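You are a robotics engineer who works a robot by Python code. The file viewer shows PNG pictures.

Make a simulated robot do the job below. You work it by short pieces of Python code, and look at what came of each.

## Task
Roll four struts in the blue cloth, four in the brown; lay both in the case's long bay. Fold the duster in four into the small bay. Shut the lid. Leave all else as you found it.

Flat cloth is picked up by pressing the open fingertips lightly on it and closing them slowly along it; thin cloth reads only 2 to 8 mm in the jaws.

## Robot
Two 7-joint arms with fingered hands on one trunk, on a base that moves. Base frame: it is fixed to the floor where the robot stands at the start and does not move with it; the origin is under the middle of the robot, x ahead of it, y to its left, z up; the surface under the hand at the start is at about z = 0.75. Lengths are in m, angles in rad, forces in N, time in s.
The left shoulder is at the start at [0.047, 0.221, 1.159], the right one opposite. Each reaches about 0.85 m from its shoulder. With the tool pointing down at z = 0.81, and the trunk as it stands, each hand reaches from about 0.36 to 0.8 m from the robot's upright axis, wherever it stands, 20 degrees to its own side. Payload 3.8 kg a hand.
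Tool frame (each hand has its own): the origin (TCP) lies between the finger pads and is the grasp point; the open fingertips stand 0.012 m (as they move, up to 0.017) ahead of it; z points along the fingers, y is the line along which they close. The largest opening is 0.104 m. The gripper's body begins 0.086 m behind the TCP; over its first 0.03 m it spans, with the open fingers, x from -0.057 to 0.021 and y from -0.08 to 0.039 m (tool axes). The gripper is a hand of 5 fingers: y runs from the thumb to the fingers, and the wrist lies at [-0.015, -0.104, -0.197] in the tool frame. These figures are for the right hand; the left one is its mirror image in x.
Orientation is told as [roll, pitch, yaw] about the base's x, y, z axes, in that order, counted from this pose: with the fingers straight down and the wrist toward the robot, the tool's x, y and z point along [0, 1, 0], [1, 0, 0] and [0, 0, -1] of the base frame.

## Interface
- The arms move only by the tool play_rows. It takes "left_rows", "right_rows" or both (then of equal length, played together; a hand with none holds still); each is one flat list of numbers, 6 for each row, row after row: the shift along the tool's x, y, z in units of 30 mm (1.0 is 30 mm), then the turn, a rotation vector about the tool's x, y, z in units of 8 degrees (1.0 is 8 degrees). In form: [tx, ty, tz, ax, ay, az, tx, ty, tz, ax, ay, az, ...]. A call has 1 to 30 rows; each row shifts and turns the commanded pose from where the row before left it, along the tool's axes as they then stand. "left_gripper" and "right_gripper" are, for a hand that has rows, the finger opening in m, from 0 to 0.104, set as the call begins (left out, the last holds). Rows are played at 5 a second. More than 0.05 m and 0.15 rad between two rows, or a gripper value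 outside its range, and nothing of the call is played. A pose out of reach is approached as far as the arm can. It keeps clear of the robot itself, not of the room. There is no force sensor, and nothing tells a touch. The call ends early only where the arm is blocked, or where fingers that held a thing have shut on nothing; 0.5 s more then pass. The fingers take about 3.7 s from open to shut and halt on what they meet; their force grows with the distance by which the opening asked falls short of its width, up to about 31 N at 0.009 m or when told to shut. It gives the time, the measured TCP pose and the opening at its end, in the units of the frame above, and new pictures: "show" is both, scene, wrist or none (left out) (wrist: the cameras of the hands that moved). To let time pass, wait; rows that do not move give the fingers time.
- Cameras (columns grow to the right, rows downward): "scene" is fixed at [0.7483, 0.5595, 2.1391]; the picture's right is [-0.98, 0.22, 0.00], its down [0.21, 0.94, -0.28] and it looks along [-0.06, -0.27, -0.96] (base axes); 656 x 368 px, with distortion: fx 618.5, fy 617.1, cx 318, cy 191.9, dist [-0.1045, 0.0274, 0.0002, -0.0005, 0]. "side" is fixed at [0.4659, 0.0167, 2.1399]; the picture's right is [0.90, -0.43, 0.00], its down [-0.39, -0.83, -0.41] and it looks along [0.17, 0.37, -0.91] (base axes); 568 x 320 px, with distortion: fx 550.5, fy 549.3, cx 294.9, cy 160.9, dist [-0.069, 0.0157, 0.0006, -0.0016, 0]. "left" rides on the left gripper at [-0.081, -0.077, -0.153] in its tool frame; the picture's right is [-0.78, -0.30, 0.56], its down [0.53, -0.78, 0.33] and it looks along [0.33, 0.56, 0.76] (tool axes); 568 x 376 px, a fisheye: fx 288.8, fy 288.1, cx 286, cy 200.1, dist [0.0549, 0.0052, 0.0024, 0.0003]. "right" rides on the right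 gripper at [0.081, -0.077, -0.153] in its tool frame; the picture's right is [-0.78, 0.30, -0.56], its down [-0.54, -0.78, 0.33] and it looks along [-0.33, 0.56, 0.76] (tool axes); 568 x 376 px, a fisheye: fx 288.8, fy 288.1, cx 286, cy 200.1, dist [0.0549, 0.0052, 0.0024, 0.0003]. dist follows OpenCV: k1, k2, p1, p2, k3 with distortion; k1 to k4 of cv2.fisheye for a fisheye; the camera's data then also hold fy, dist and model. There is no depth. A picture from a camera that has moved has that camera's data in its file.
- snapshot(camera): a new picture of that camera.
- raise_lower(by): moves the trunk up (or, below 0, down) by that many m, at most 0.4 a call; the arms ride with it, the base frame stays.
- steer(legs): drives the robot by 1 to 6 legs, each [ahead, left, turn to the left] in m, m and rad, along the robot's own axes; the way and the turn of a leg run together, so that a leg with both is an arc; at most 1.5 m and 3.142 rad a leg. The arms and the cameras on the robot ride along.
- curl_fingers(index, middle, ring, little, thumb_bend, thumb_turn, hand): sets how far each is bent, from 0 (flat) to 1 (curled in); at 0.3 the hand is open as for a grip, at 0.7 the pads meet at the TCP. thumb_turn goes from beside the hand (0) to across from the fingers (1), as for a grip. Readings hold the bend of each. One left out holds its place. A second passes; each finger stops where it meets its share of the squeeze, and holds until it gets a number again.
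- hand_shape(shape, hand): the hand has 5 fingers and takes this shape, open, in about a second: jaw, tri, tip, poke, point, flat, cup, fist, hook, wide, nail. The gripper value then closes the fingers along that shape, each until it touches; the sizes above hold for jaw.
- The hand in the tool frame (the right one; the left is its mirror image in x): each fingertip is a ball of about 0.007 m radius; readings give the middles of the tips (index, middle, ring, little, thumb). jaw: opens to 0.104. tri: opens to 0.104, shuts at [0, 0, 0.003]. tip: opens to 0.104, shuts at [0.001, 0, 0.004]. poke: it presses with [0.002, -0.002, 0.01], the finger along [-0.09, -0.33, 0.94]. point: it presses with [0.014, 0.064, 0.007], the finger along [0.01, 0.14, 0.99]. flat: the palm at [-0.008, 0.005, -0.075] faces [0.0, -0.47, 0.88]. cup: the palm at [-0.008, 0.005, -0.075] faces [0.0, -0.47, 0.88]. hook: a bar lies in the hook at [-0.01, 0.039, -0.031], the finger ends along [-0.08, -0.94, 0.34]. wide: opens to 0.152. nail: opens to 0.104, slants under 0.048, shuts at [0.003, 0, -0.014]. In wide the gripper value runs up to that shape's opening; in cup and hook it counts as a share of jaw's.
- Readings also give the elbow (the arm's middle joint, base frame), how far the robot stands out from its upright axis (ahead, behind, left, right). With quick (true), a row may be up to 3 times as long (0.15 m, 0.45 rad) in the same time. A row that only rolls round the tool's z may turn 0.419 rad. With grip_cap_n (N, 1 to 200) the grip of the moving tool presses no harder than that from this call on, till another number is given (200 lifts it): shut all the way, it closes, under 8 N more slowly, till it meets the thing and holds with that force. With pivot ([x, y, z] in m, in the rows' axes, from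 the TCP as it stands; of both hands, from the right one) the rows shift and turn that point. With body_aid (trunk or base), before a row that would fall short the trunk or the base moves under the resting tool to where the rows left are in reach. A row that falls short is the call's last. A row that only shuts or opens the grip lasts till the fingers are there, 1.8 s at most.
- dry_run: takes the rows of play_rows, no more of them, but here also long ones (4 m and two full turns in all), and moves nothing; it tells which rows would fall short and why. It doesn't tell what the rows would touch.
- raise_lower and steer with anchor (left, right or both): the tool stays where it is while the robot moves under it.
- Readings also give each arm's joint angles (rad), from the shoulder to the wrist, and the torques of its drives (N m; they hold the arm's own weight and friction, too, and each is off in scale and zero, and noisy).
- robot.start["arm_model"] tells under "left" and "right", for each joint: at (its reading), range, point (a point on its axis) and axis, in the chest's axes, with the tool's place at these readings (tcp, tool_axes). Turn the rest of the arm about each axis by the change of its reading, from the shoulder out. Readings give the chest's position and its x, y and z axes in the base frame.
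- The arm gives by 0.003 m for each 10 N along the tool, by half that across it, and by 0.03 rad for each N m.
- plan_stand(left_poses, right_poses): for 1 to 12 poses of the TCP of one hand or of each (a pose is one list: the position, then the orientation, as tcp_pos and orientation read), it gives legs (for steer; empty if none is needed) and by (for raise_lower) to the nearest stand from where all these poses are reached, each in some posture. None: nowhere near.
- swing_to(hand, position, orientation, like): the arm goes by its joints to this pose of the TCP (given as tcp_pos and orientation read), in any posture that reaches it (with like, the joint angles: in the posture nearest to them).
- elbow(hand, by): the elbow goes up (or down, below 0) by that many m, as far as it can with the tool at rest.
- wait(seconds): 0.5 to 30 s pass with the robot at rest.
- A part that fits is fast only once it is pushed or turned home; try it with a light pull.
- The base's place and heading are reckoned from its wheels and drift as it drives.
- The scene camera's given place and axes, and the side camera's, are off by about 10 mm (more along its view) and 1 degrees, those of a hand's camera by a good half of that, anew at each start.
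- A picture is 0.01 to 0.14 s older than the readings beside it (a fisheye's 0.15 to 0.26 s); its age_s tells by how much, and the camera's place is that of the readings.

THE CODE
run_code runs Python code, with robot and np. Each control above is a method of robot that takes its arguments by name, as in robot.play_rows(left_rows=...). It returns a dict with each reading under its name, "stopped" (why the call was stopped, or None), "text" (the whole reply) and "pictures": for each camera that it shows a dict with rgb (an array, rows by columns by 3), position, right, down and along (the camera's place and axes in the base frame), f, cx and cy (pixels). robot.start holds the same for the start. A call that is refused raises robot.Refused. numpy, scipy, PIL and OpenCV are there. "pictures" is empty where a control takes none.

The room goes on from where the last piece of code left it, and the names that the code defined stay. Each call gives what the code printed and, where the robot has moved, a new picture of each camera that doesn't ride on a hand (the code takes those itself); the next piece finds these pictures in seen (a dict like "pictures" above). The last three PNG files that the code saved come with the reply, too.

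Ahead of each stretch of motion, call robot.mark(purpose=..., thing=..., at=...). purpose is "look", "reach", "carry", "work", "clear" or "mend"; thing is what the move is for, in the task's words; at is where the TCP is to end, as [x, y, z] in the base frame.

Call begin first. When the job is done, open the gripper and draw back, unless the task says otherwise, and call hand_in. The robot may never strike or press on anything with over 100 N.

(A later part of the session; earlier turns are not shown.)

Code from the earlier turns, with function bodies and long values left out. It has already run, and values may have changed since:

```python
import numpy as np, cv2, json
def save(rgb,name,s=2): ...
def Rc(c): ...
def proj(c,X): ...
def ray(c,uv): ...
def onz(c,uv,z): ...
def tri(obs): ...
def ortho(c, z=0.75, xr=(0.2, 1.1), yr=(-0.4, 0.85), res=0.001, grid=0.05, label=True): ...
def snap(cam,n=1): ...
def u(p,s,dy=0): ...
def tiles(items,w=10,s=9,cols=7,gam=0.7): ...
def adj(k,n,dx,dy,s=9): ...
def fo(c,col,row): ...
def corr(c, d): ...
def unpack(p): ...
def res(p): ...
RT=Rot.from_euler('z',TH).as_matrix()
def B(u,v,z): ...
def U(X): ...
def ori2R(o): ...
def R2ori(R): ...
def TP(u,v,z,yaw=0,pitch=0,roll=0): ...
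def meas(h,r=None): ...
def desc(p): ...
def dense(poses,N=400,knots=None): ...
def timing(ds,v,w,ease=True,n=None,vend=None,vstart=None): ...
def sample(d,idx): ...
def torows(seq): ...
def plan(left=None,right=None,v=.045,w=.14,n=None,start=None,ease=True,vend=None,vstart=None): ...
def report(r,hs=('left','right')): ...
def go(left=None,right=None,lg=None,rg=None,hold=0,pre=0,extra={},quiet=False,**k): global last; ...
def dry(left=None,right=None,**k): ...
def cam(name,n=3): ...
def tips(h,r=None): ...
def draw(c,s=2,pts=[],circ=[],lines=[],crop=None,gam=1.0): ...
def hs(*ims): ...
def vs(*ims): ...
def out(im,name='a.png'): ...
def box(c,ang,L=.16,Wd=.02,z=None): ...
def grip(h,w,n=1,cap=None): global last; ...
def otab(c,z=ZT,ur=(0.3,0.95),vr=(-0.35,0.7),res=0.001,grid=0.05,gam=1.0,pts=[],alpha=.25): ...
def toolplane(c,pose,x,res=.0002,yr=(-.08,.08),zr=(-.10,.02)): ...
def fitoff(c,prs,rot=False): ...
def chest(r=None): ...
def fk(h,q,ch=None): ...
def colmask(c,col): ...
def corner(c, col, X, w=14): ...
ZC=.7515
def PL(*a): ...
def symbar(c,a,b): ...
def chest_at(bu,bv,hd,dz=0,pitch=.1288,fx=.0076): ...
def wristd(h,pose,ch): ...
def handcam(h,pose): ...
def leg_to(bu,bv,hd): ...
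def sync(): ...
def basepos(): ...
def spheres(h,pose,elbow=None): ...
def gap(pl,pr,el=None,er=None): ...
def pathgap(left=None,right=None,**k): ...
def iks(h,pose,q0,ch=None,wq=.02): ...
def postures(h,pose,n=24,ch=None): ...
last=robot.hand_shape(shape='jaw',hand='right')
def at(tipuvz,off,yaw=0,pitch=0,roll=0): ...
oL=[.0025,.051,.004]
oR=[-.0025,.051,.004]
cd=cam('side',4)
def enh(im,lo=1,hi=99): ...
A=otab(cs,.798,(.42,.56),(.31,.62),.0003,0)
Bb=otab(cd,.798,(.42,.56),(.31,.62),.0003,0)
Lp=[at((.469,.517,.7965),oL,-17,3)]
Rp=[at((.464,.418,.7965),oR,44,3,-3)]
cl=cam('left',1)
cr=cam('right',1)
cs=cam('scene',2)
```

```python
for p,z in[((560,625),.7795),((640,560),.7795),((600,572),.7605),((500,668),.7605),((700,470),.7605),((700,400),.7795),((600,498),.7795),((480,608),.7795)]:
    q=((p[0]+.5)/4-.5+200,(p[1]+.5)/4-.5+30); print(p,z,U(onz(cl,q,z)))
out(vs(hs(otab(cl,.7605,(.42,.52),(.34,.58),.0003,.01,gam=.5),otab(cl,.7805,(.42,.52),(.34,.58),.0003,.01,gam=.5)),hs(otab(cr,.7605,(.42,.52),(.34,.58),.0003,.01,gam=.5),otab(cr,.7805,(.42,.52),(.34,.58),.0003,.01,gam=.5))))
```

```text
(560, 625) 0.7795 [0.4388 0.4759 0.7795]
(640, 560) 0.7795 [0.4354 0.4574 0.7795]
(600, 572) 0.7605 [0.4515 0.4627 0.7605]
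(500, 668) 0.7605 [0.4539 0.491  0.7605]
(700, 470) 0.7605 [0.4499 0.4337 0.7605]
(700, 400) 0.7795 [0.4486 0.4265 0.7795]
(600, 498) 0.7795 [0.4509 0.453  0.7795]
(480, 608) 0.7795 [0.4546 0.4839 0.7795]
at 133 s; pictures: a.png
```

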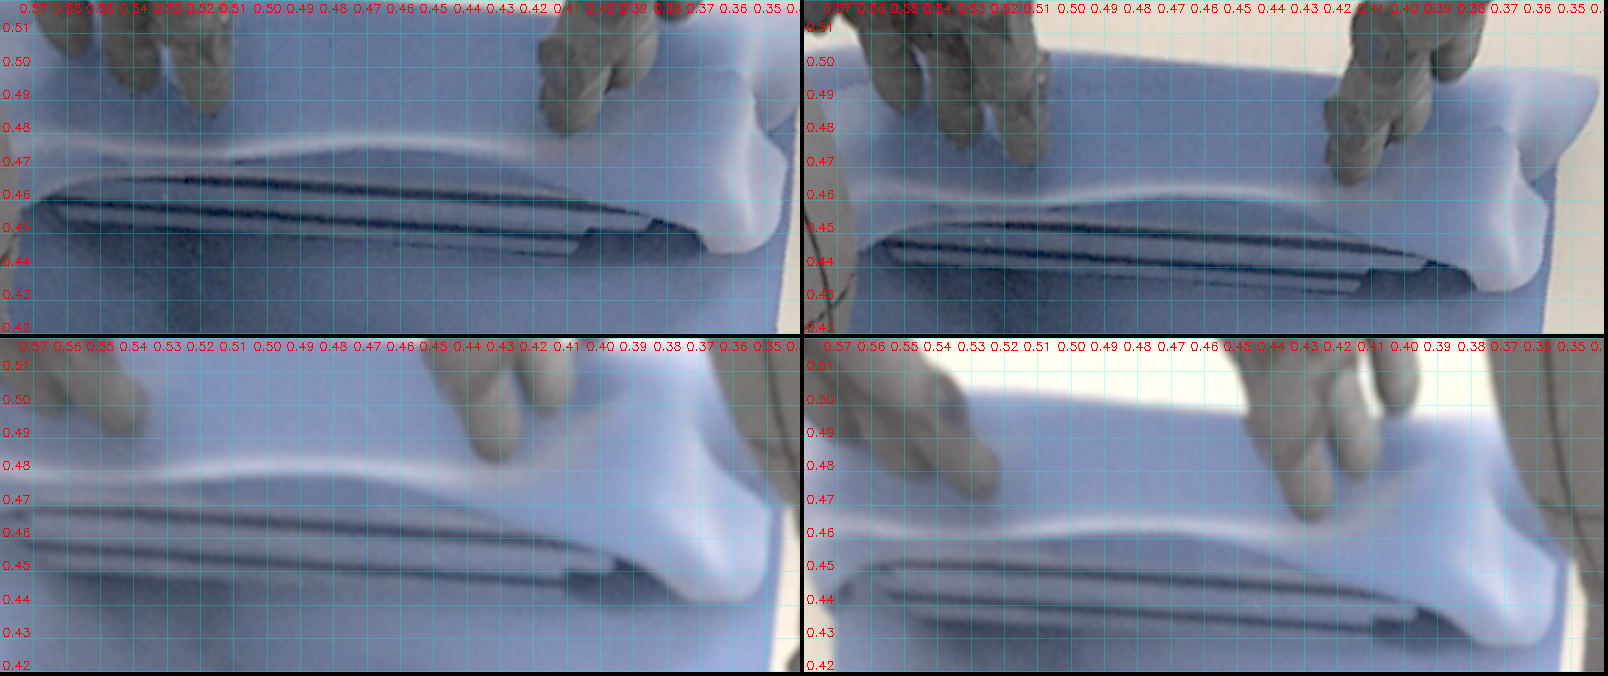

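```python
robot.mark(purpose='reach',thing='near corners of the blue cloth',at=B(.375,.566,.76).tolist())
Lp=[TP(.418,.531,.826,-16,2),TP(.385,.555,.818,-8,1),TP(.374,.566,.778,-3,.5)]
Rp=[TP(.424,.383,.826,44,2,-2),TP(.385,.37,.818,42,1),TP(.367,.366,.778,40,.5)]
print(pathgap(left=Lp,right=Rp)); r=dry(left=Lp+[TP(.374,.566,.759,-3,.5),TP(.45,.566,.85,-3,5),TP(.52,.566,.80,-3,10)],right=Rp+[TP(.367,.366,.759,40,.5),TP(.45,.36,.85,36,5),TP(.52,.36,.80,32,10)])
if 'every row' in r['text']:
    go(left=Lp,right=Rp,lg=.028,rg=.028,n=11,v=.02)
    print(U(tips('left')),U(tips('right')),last['left_joint torques'],last['right_joint torques'])
    cl=cam('left',1);cr=cam('right',1);cs=cam('scene',1)
    out(hs(draw(cl,1.6,gam=.7),draw(cr,1.6,gam=.8)))
    out(vs(hs(otab(cl,ZC,(.32,.50),(.30,.64),.0004,.02,pts=U(tips('left'))),otab(cr,ZC,(.32,.50),(.30,.64),.0004,.02,pts=U(tips('right')))),otab(cs,.795,(.32,.55),(.30,.64),.0004,.02,gam=.7)),'b.png')
```

```text
((0.021, (12, 12)), 0)
11 rows: every row is in reach
left fingertips at the last pose, as now bent (base frame): [[0.506, 0.616, 0.787], [0.504, 0.633, 0.787], [0.506, 0.649, 0.79], [0.506, 0.665, 0.806], [0.404, 0.616, 0.806]]
right fingertips at the last pose, as now bent (base frame): [[0.513, 0.45, 0.787], [0.522, 0.436, 0.787], [0.534, 0.423, 0.791], [0.546, 0.413, 0.807], [0.437, 0.382, 0.806]]
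rows 11 t=136.3 stopped=None
  left uvz [0.3742 0.5657 0.7778] yaw -3.0 pitch 0.8 roll -0.2 | err(mm) [ 0.2 -0.3 -0.2] w 0.0291 elbow [0.006 0.561 1.166] q [1.052, 1.717, -1.543, 1.953, 1.494, -0.337, -0.112]
  right uvz [0.3661 0.3662 0.7781] yaw 40.0 pitch 0.5 roll 0.2 | err(mm) [-0.9  0.2  0.1] w 0.0288 elbow [ 0.409 -0.021  0.973] q [1.002, -0.122, -1.607, 1.599, 0.267, -1.457, 1.304]
[[0.3945 0.559  0.7736]
 [0.3959 0.5757 0.7744]
 [0.3984 0.5909 0.7771]
 [0.4001 0.6074 0.7895]
 [0.3517 0.5664 0.7748]] [[0.3785 0.3845 0.7744]
 [0.389  0.3717 0.7744]
 [0.4009 0.3583 0.7779]
 [0.4117 0.3495 0.7903]
 [0.3497 0.3522 0.7748]] [6.07, 7.26, 7.3, 1.3, -0.11, 0.63, 0.0] [10.3, -5.6, 6.04, 5.42, -0.88, 0.11, 0.36]
at 136 s; pictures: scene, side, a.png, b.png
```

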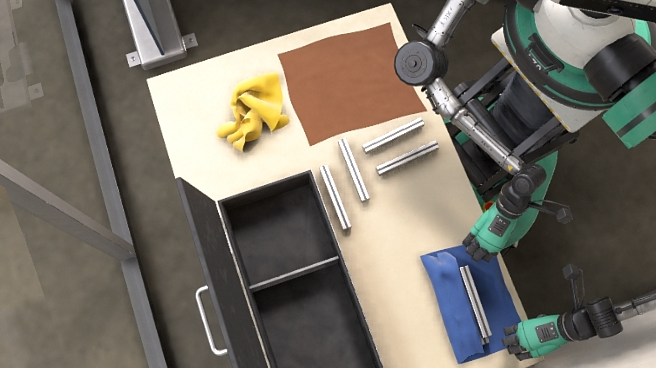

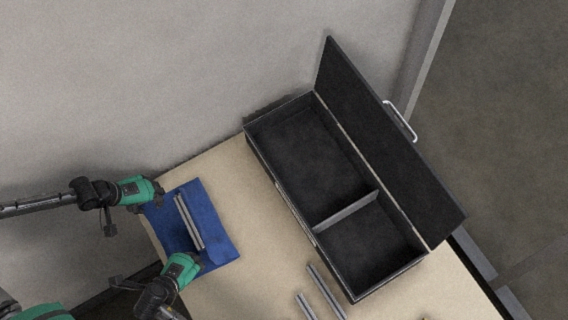

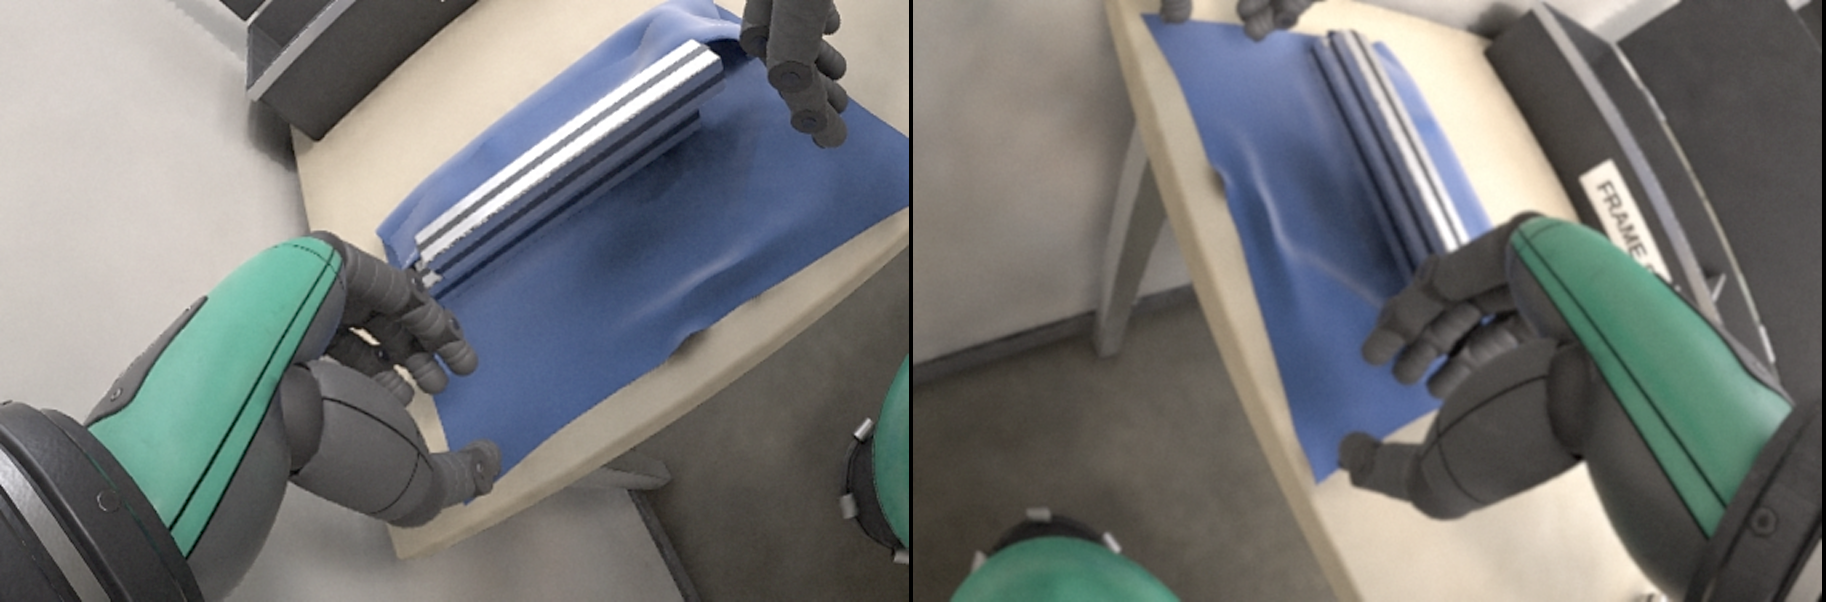

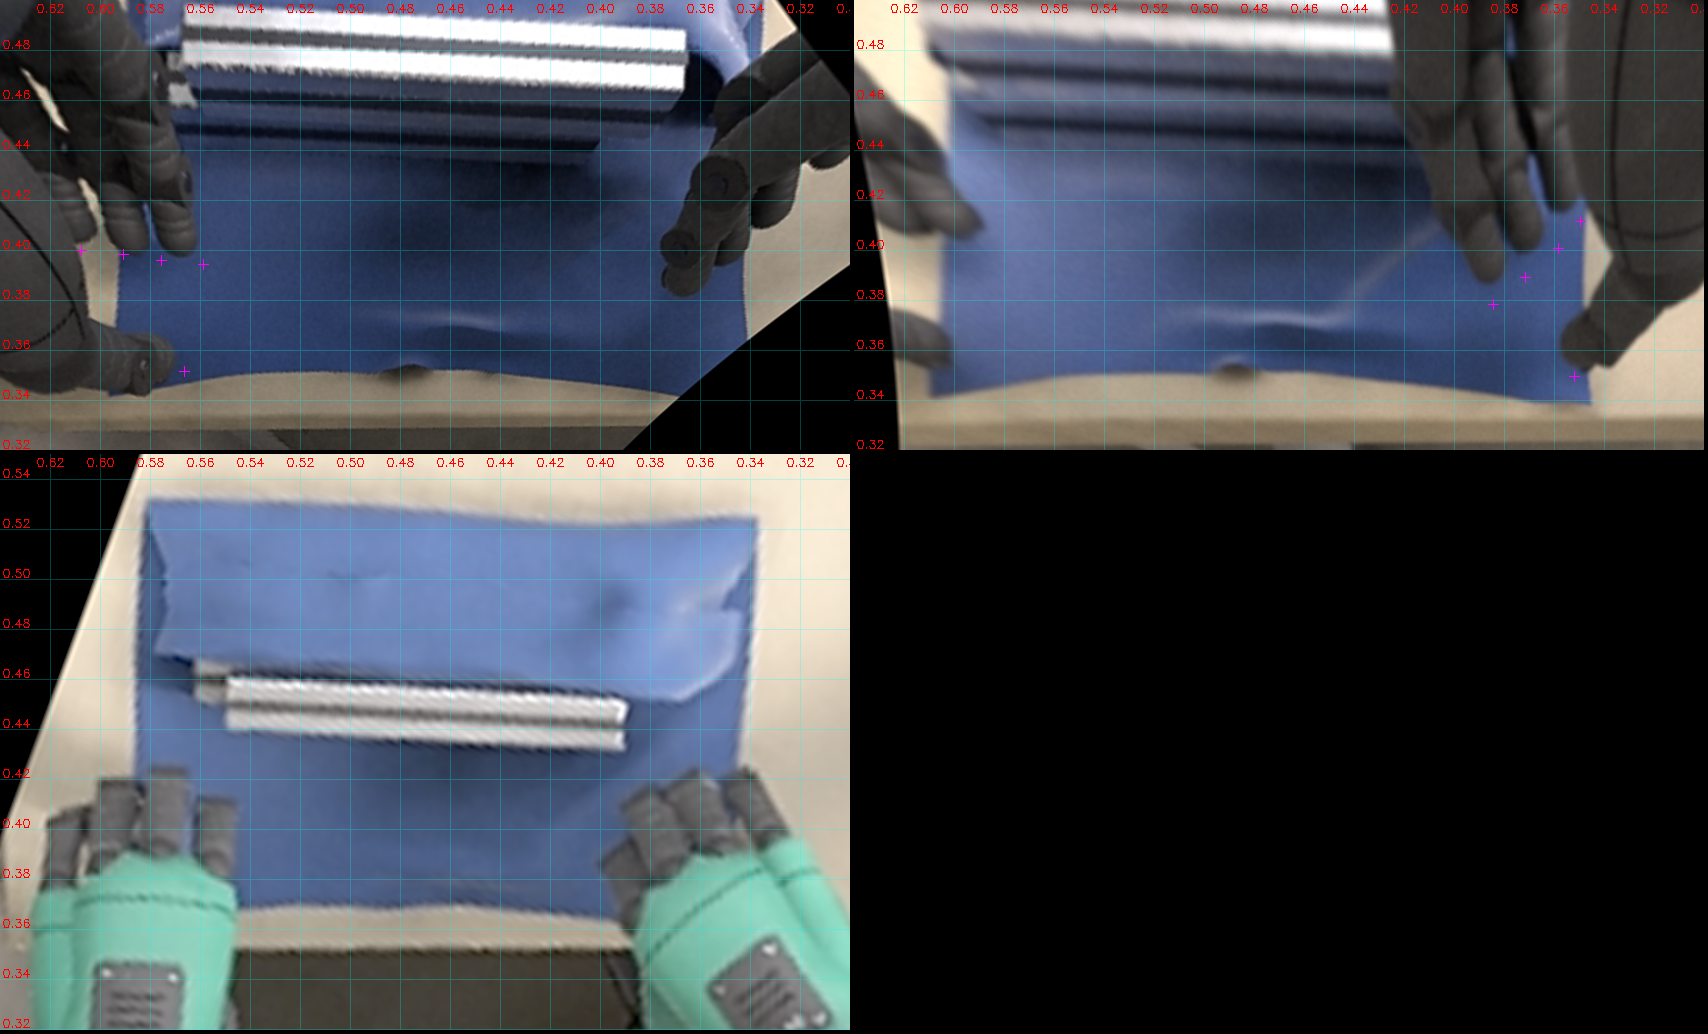

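```python
go(left=[TP(.372,.567,.759,-3,.5)],right=[TP(.362,.365,.759,40,.5)],v=.009)
print(last['left_joint torques'],last['right_joint torques'])
robot.mark(purpose='work',thing='roll the near flap of the blue cloth over the struts',at=B(.525,.565,.80).tolist())
go(left=[TP(.380,.567,.759,-3,.5)],right=[TP(.367,.369,.759,40,.5)],lg=0.,rg=0.,n=7,ease=False,extra={'grip_cap_n':20})
print(last['left_fingertips'],last['right_fingertips'])
go(left=[TP(.383,.567,.785,-3,0)],right=[TP(.372,.367,.785,40,0)],v=.009)
cl=cam('left',1);cr=cam('right',1)
out(hs(draw(cl,1.6,gam=.7),draw(cr,1.6,gam=.8)))
```

```text
rows 3 t=137.3 stopped=None
  left uvz [0.3725 0.5664 0.7602] yaw -3.0 pitch 0.6 roll -0.2 | err(mm) [ 0.5 -0.6  1.2] w 0.0291 elbow [0.013 0.563 1.16 ] q [1.026, 1.682, -1.566, 1.915, 1.478, -0.29, -0.112]
  right uvz [0.3622 0.366  0.7628] yaw 40.0 pitch 0.1 roll 0.4 | err(mm) [0.2 1.  3.8] w 0.0291 elbow [ 0.4   -0.024  0.963] q [0.951, -0.124, -1.613, 1.571, 0.215, -1.429, 1.299]
[4.15, 6.17, 5.48, 0.6, -0.17, 0.43, -0.09] [6.2, -4.36, 2.88, 3.98, 0.05, 0.16, 0.32]
rows 7 t=139.1 stopped=None
  left uvz [0.3796 0.5667 0.7613] yaw -3.0 pitch 0.6 roll -0.2 | err(mm) [-0.4 -0.3  2.3] w 0.0 elbow [0.017 0.563 1.157] q [1.03, 1.665, -1.555, 1.902, 1.473, -0.304, -0.101]
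  right uvz [0.3656 0.3703 0.7636] yaw 40.1 pitch 0.3 roll 0.4 | err(mm) [-1.4  1.3  4.6] w 0.0 elbow [ 0.399 -0.021  0.964] q [0.956, -0.133, -1.602, 1.55, 0.225, -1.421, 1.285]
[[-0.0058, 0.0043, 0.004], [0.011, 0.0008, 0.0045], [0.0268, -0.0004, -0.0003], [0.0433, 0.0023, -0.0125], [-0.0003, -0.0095, 0.0053]] [[0.0059, 0.0053, 0.0052], [-0.0113, 0.0026, 0.0049], [-0.0274, 0.0004, 0.001], [-0.0431, 0.0022, -0.0114], [-0.0002, -0.0086, 0.0042]]
rows 3 t=140.2 stopped=None
  left uvz [0.3831 0.5668 0.7847] yaw -3.1 pitch 0.0 roll 0.1 | err(mm) [ 0.1 -0.2 -0.3] w 0.0 elbow [0.008 0.56  1.166] q [1.049, 1.71, -1.518, 1.951, 1.485, -0.346, -0.099]
  right uvz [0.3724 0.3677 0.7851] yaw 40.0 pitch 0.1 roll 0.0 | err(mm) [0.4 0.7 0.1] w 0.0 elbow [ 0.406 -0.023  0.969] q [0.979, -0.12, -1.569, 1.6, 0.243, -1.468, 1.262]
at 140 s; pictures: scene, side, a.png
```

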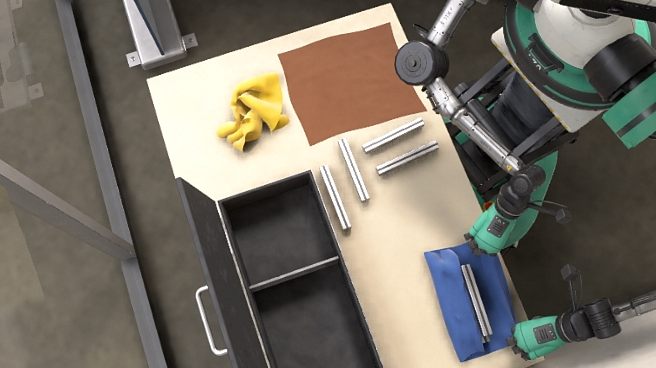

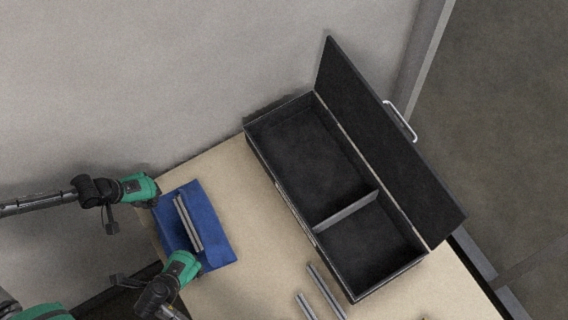

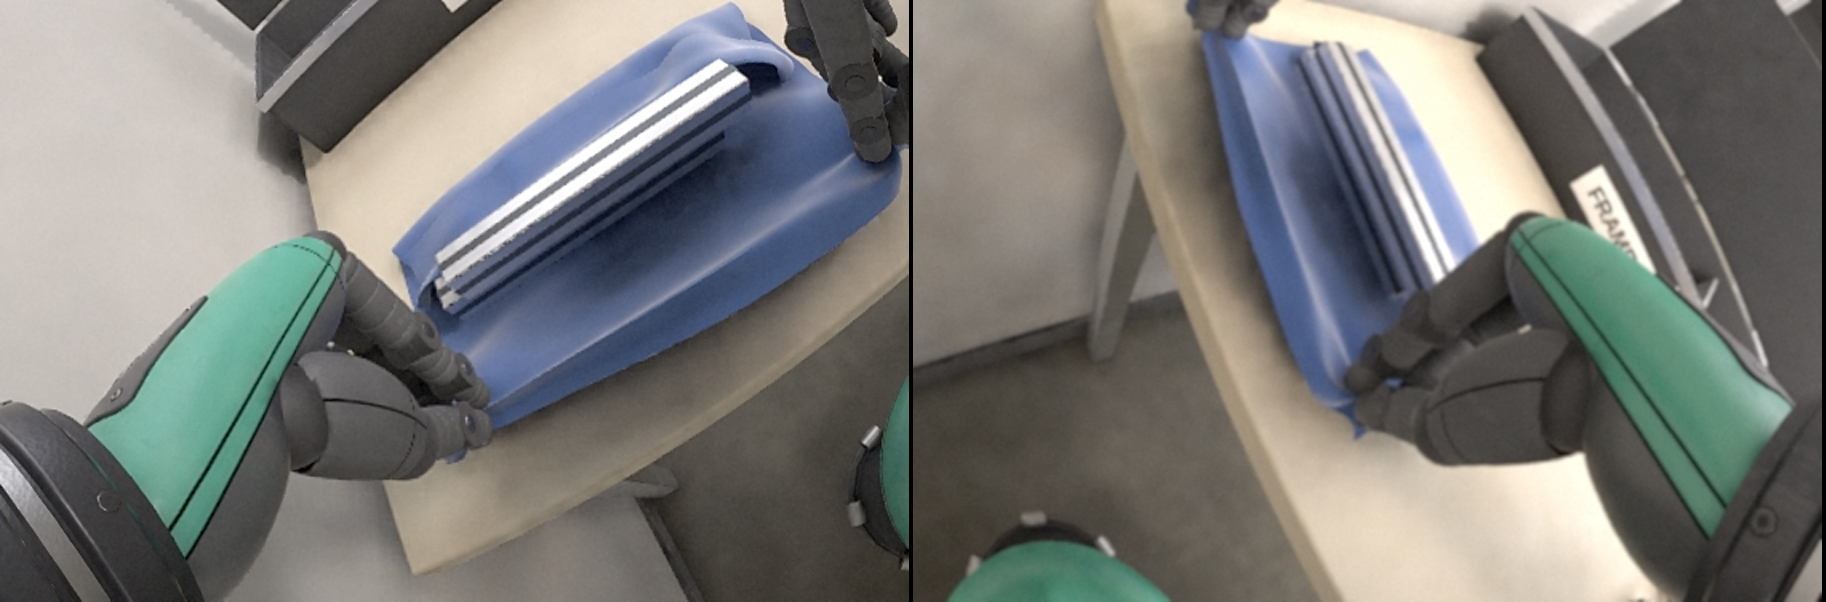

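```python
Lp=[TP(.408,.567,.810,-3,0),TP(.44,.567,.819,-3,2),TP(.485,.567,.817,-3,5)]
Rp=[TP(.402,.365,.810,39,0),TP(.436,.364,.819,38,2),TP(.482,.363,.817,36,5)]
go(left=Lp,right=Rp,v=.014)
cl=cam('left',1);cr=cam('right',1);cs=cam('scene',1);cd=cam('side',1)
out(hs(draw(cl,1.6,gam=.7),draw(cr,1.6,gam=.8)))
out(hs(otab(cs,.795,(.38,.58),(.30,.64),.0004,.02,gam=.7),otab(cd,.795,(.38,.58),(.30,.64),.0004,.02,gam=.6)),'b.png')
```

```text
rows 9 t=142.7 stopped=None
  left uvz [0.486  0.5665 0.817 ] yaw -3.2 pitch 5.1 roll -0.2 | err(mm) [ 1.  -0.5  0. ] w 0.0 elbow [0.086 0.572 1.124] q [1.168, 1.396, -1.363, 1.71, 1.443, -0.714, -0.01]
  right uvz [0.4812 0.3639 0.8178] yaw 36.0 pitch 4.8 roll 0.1 | err(mm) [-0.8  0.9  0.8] w 0.0 elbow [ 0.455 -0.028  1.034] q [1.25, -0.061, -1.525, 1.433, 0.6, -1.347, 1.19]
at 143 s; pictures: scene, side, a.png, b.png
```

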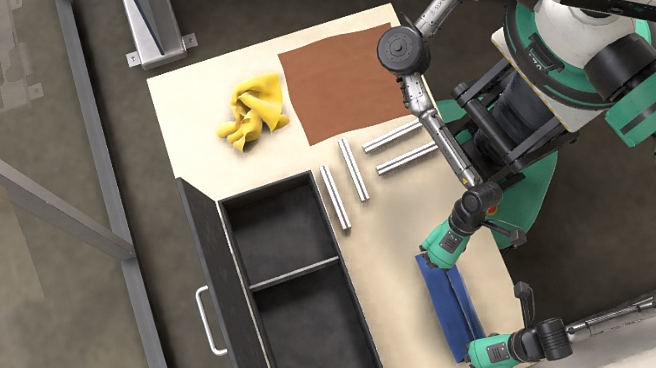

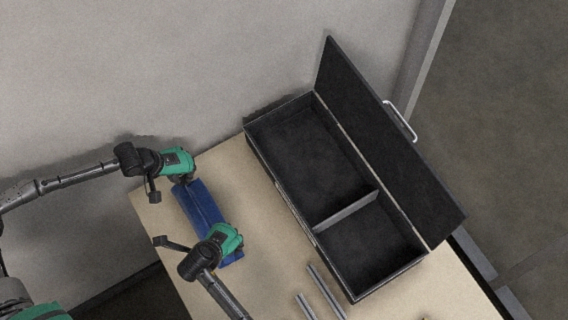

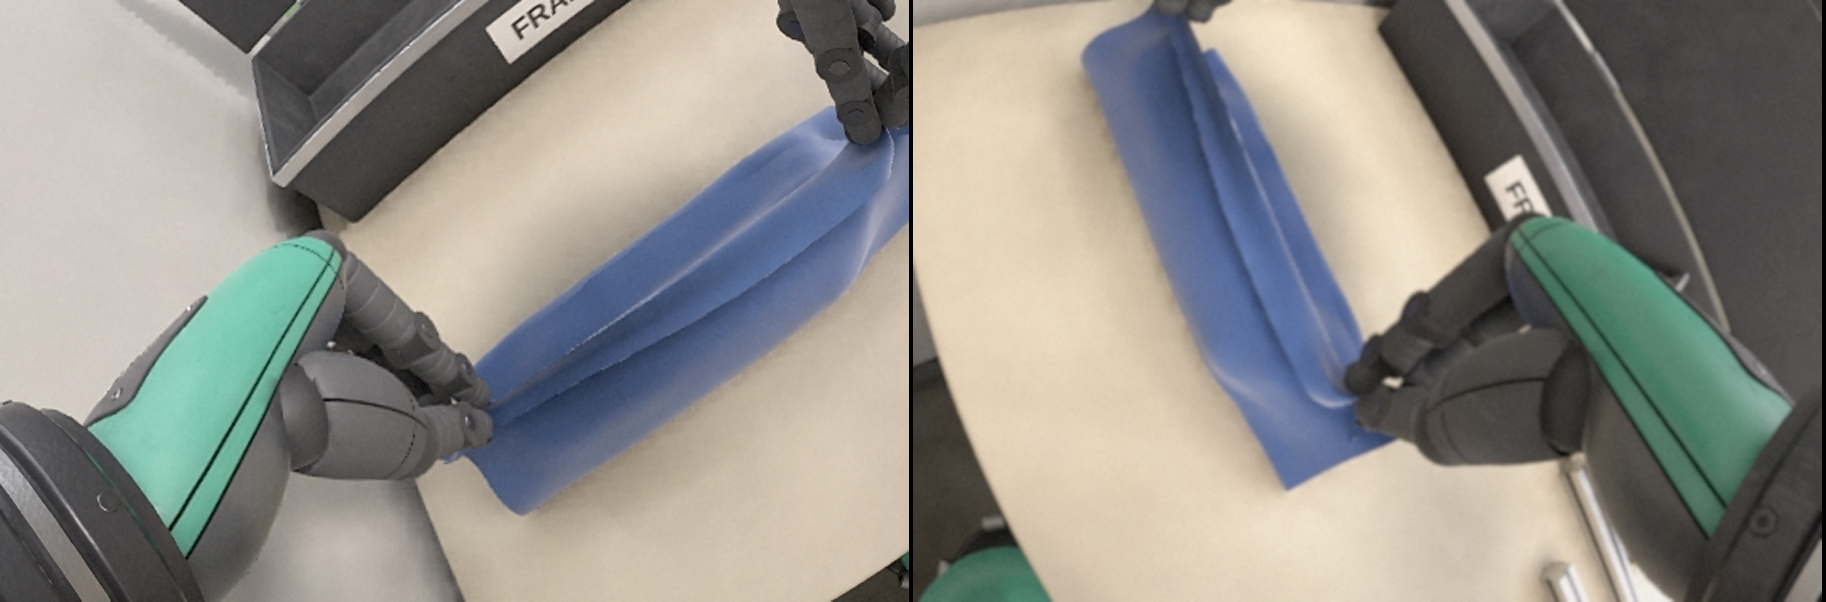

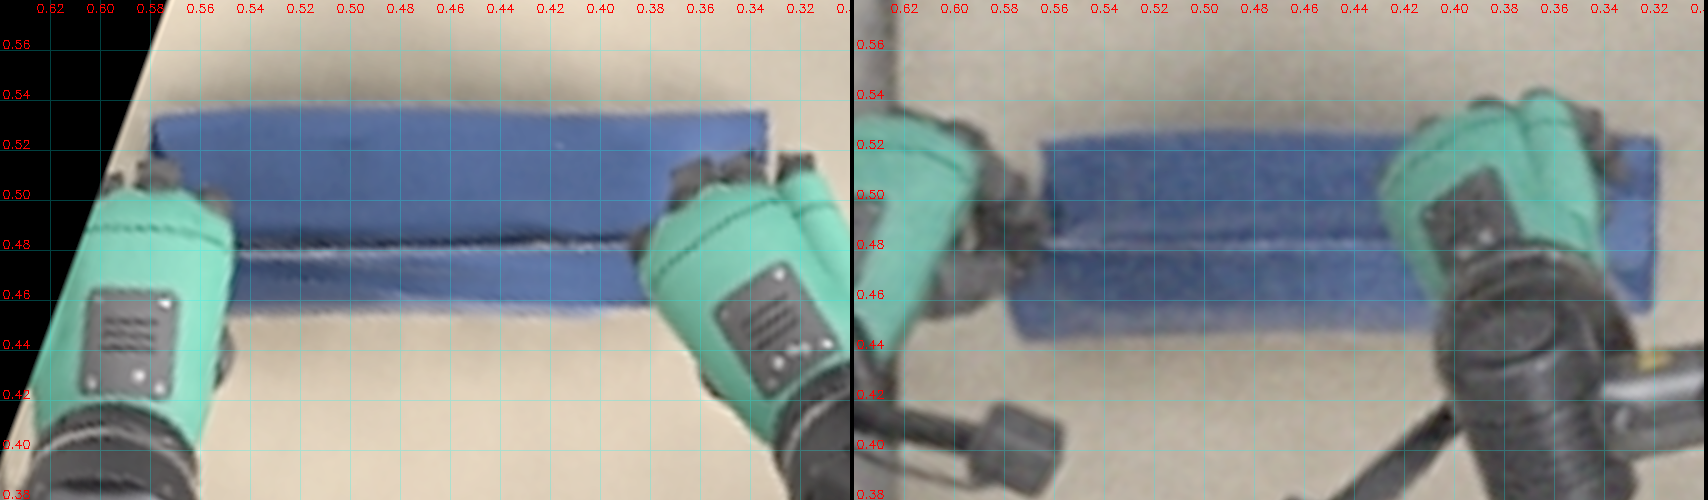

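```python
def section(cs_,v0,col='blue',ur=(.38,.62),zr=(.745,.86),res=.0005):
    us=np.arange(*ur,res); zs=np.arange(zr[1],zr[0],-res); Zz,Uu=np.meshgrid(zs,us,indexing='ij')
    X=np.stack([Uu,np.full_like(Uu,v0),Zz],-1)@RT.T; acc=np.zeros(Uu.shape)
    for c in cs_:
        h=cv2.cvtColor(c['rgb'],cv2.COLOR_RGB2HSV); tab=((h[...,0]>8)&(h[...,0]<32)&(h[...,2]>110)&(h[...,1]<90)).astype(np.uint8)
        uv=proj(c,X).astype(np.float32); acc+=1-cv2.remap(tab,uv[...,0],uv[...,1],cv2.INTER_NEAREST)
    im=(np.stack([acc/len(cs_)]*3,-1)**3*255).astype(np.uint8).copy()
    for x in np.arange(ur[0],ur[1],.02): cc=int(round((x-ur[0])/res)); cv2.line(im,(cc,0),(cc,im.shape[0]),(0,160,160),1); cv2.putText(im,'%.2f'%x,(cc,10),0,.35,(255,0,0),1)
    for z in np.arange(.75,zr[1],.02): r=int(round((zr[1]-z)/res)); cv2.line(im,(0,r),(im.shape[1],r),(0,160,160),1); cv2.putText(im,'%.2f'%z,(0,r),0,.35,(255,0,0),1)
    return im
out(hs(*[section([cl,cr,cs,cd],v0) for v0 in(.51,.47,.43)]))
out(hs(draw(cl,3,gam=.6,crop=(260,40,568,340)),draw(cr,3,gam=.6,crop=(90,0,330,320))),'b.png')
```

```text
at 143 s; pictures: a.png, b.png
```

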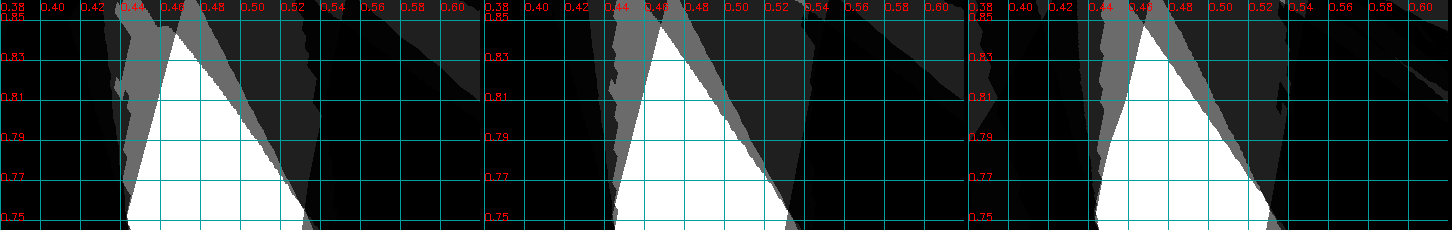

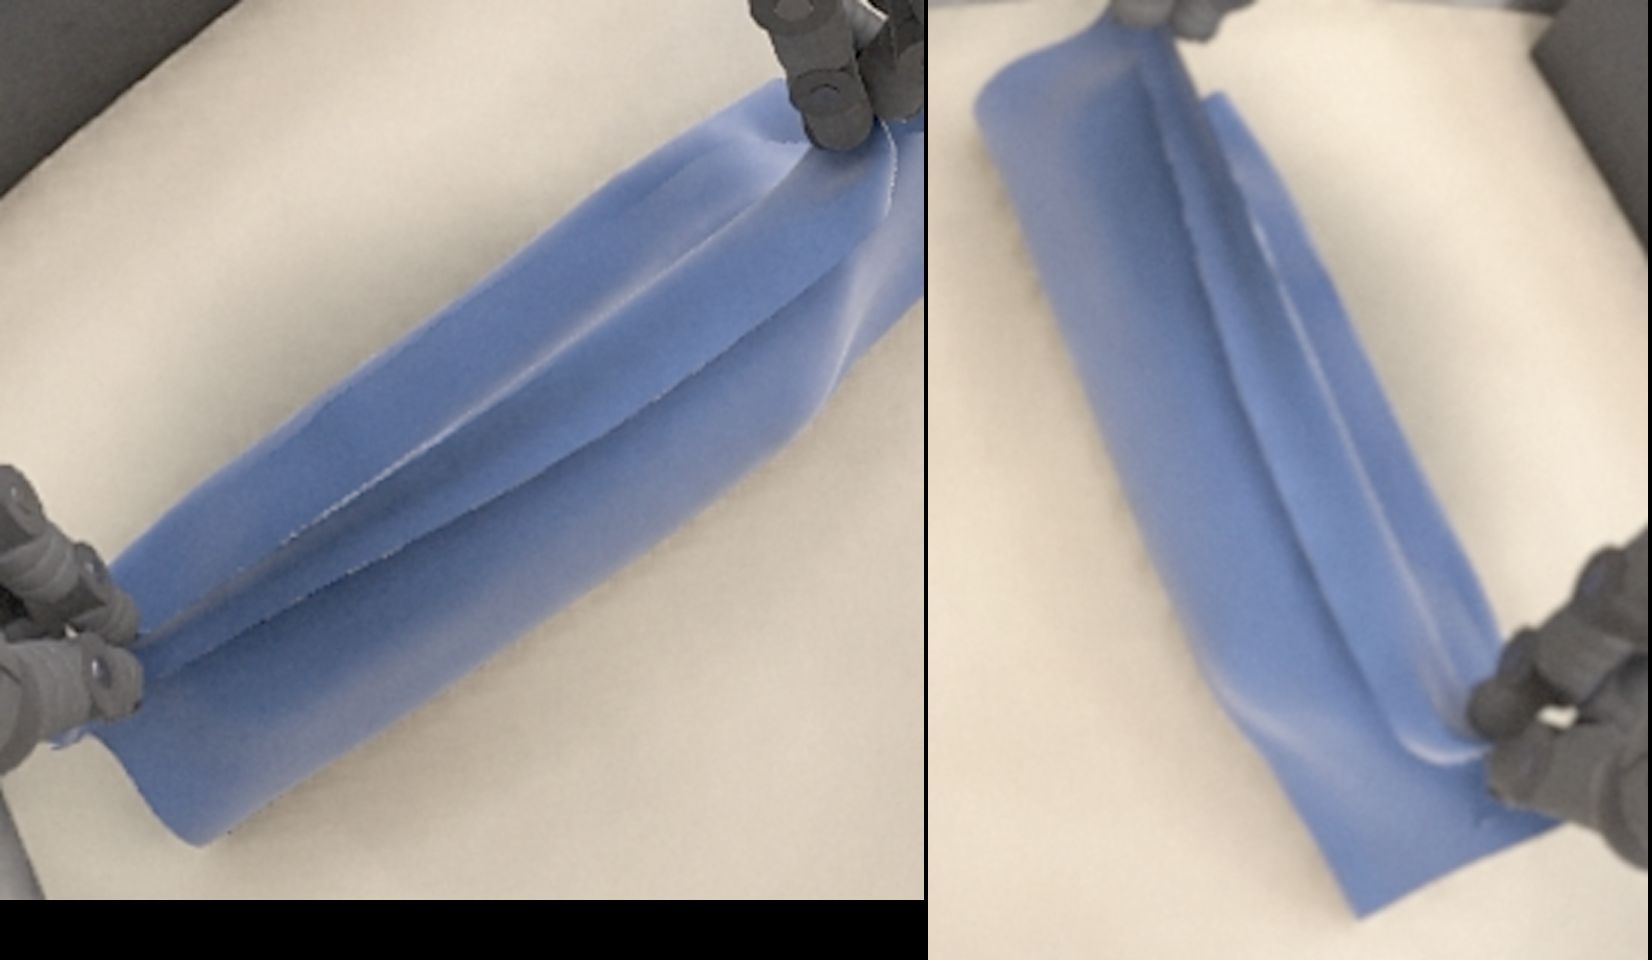

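```python
robot.mark(purpose='mend',thing='open the near flap of the blue cloth to set the struts and the first flap right',at=B(.378,.567,.768).tolist())
Lp=[TP(.45,.567,.820,-3,2),TP(.408,.567,.805,-3,0),TP(.380,.567,.770,-3,0)]
Rp=[TP(.447,.364,.820,38,2),TP(.403,.365,.805,39,0),TP(.372,.366,.770,40,0)]
go(left=Lp,right=Rp,v=.02)
cl=cam('left',1);cr=cam('right',1);cs=cam('scene',2);cd=cam('side',2)
out(hs(draw(cl,1.6,gam=.7),draw(cr,1.6,gam=.8)))
out(hs(otab(cs,.775,(.36,.58),(.30,.64),.0004,.02,gam=.7),otab(cd,.775,(.36,.58),(.30,.64),.0004,.02,gam=.6)),'b.png')
```

```text
rows 8 t=144.9 stopped=None
  left uvz [0.3793 0.5674 0.7695] yaw -3.0 pitch 0.4 roll -0.1 | err(mm) [-0.7  0.4 -0.5] w 0.0 elbow [0.013 0.563 1.162] q [0.995, 1.689, -1.503, 1.925, 1.485, -0.312, -0.105]
  right uvz [0.3719 0.3665 0.77  ] yaw 39.8 pitch -0.1 roll 0.2 | err(mm) [-0.1  0.5  0. ] w 0.0 elbow [ 0.409 -0.025  0.971] q [0.995, -0.115, -1.614, 1.58, 0.25, -1.431, 1.307]
at 145 s; pictures: scene, side, a.png, b.png
```

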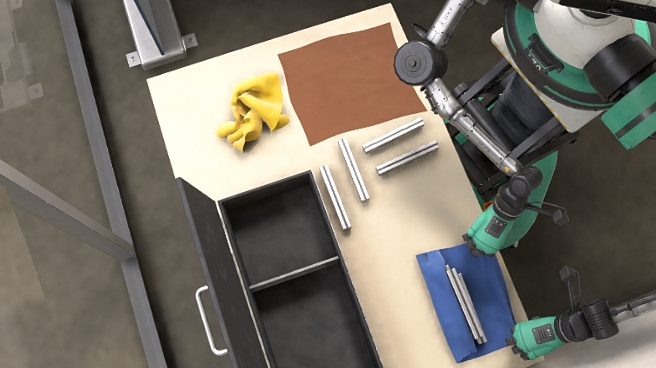

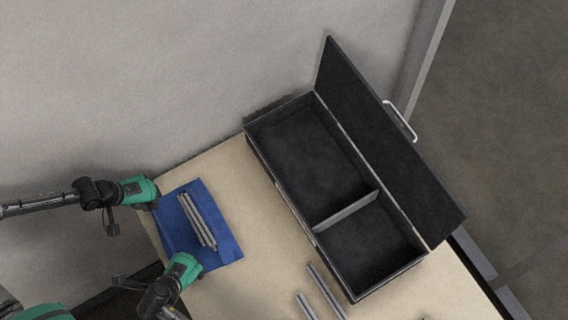

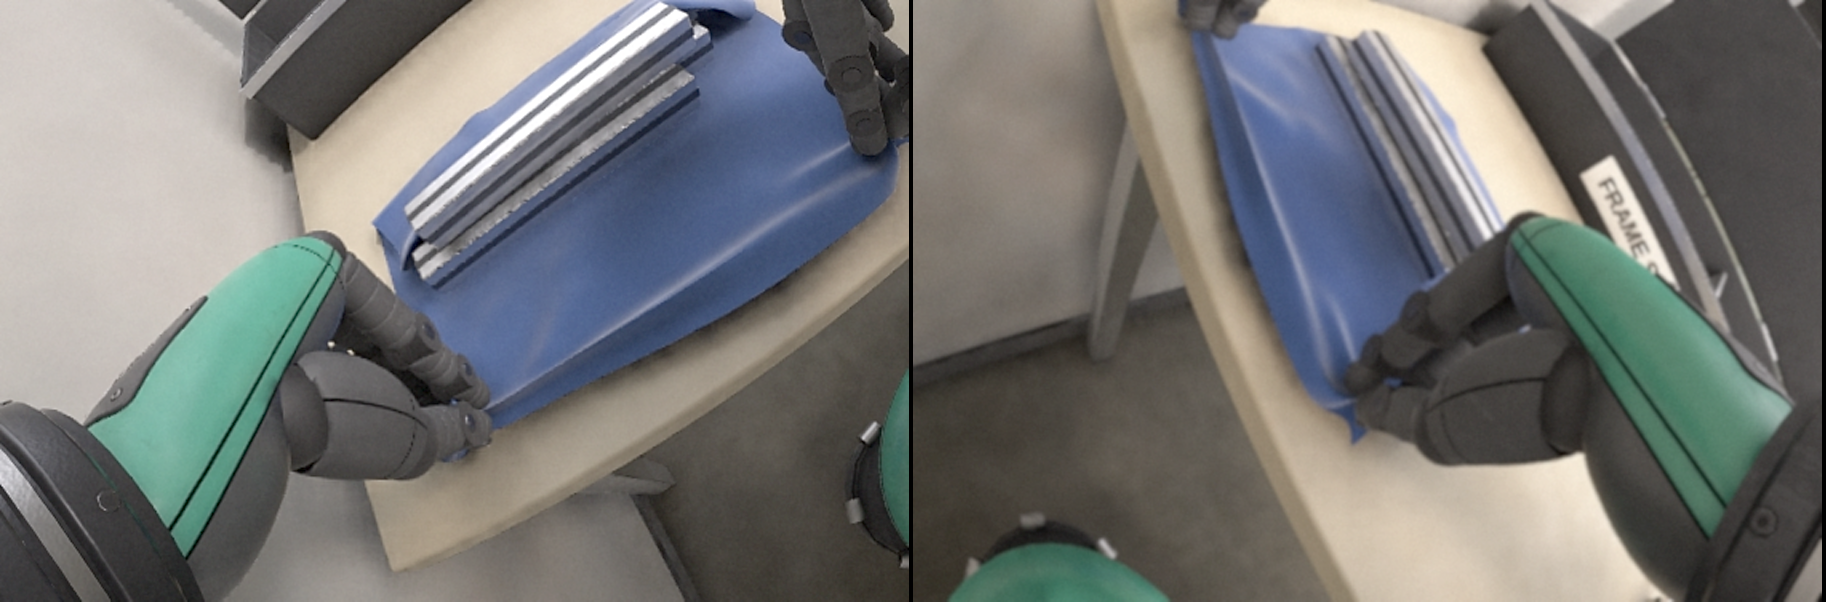

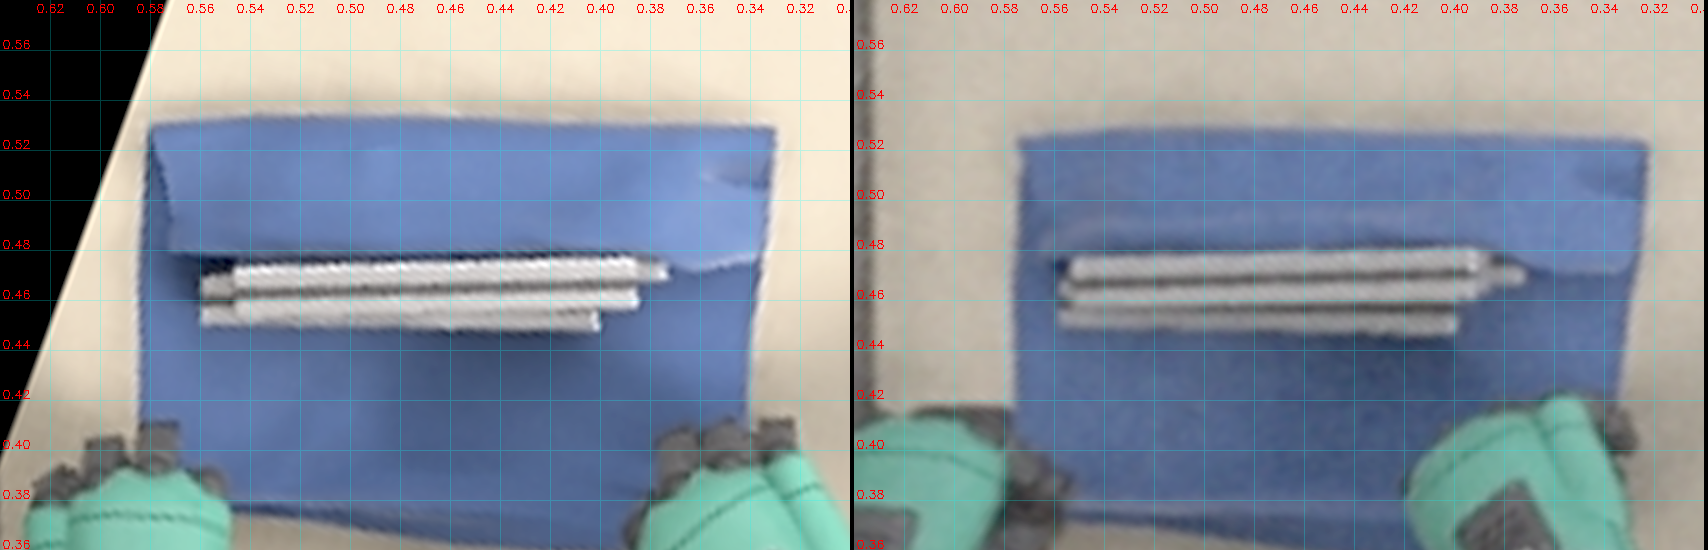

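```python
go(left=[TP(.373,.567,.767,-3,0)],right=[TP(.366,.363,.769,40,0)],lg=.03,rg=.03,n=5,ease=False,quiet=True)
robot.mark(purpose='mend',thing='open the far flap of the blue cloth',at=B(.505,.56,.77).tolist())
Lp=[TP(.378,.567,.80,-3,0),TP(.44,.565,.83,-2,0),TP(.515,.56,.815,0,0)]
Rp=[TP(.372,.363,.80,40,0),TP(.44,.358,.83,35,0),TP(.515,.355,.815,28,0)]
print(pathgap(left=Lp,right=Rp))
go(left=Lp,right=Rp,v=.035)
cl=cam('left',2);cr=cam('right',2);cs=cam('scene',2);cd=cam('side',2)
out(hs(draw(cl,1.6,gam=.7),draw(cr,1.6,gam=.8)))
out(vs(hs(otab(cl,.772,(.43,.56),(.31,.62),.00035,.02,gam=.7),otab(cr,.772,(.43,.56),(.31,.62),.00035,.02,gam=.7)),hs(enh(otab(cl,.772,(.43,.56),(.31,.62),.00035,0)),enh(otab(cr,.772,(.43,.56),(.31,.62),.00035,0)))),'b.png')
```

```text
((0.041, (12, 12)), 8)
rows 8 t=148.5 stopped=None
  left uvz [0.5153 0.5604 0.815 ] yaw -0.0 pitch 0.2 roll 0.0 | err(mm) [0.3 0.4 0. ] w 0.0324 elbow [0.1   0.572 1.117] q [1.19, 1.349, -1.398, 1.695, 1.332, -0.623, 0.134]
  right uvz [0.515  0.3552 0.8146] yaw 27.9 pitch 0.1 roll 0.0 | err(mm) [ 0.   0.2 -0.4] w 0.0303 elbow [ 0.454 -0.035  1.024] q [1.216, -0.037, -1.506, 1.426, 0.466, -1.377, 1.295]
at 149 s; pictures: scene, side, a.png, b.png
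```

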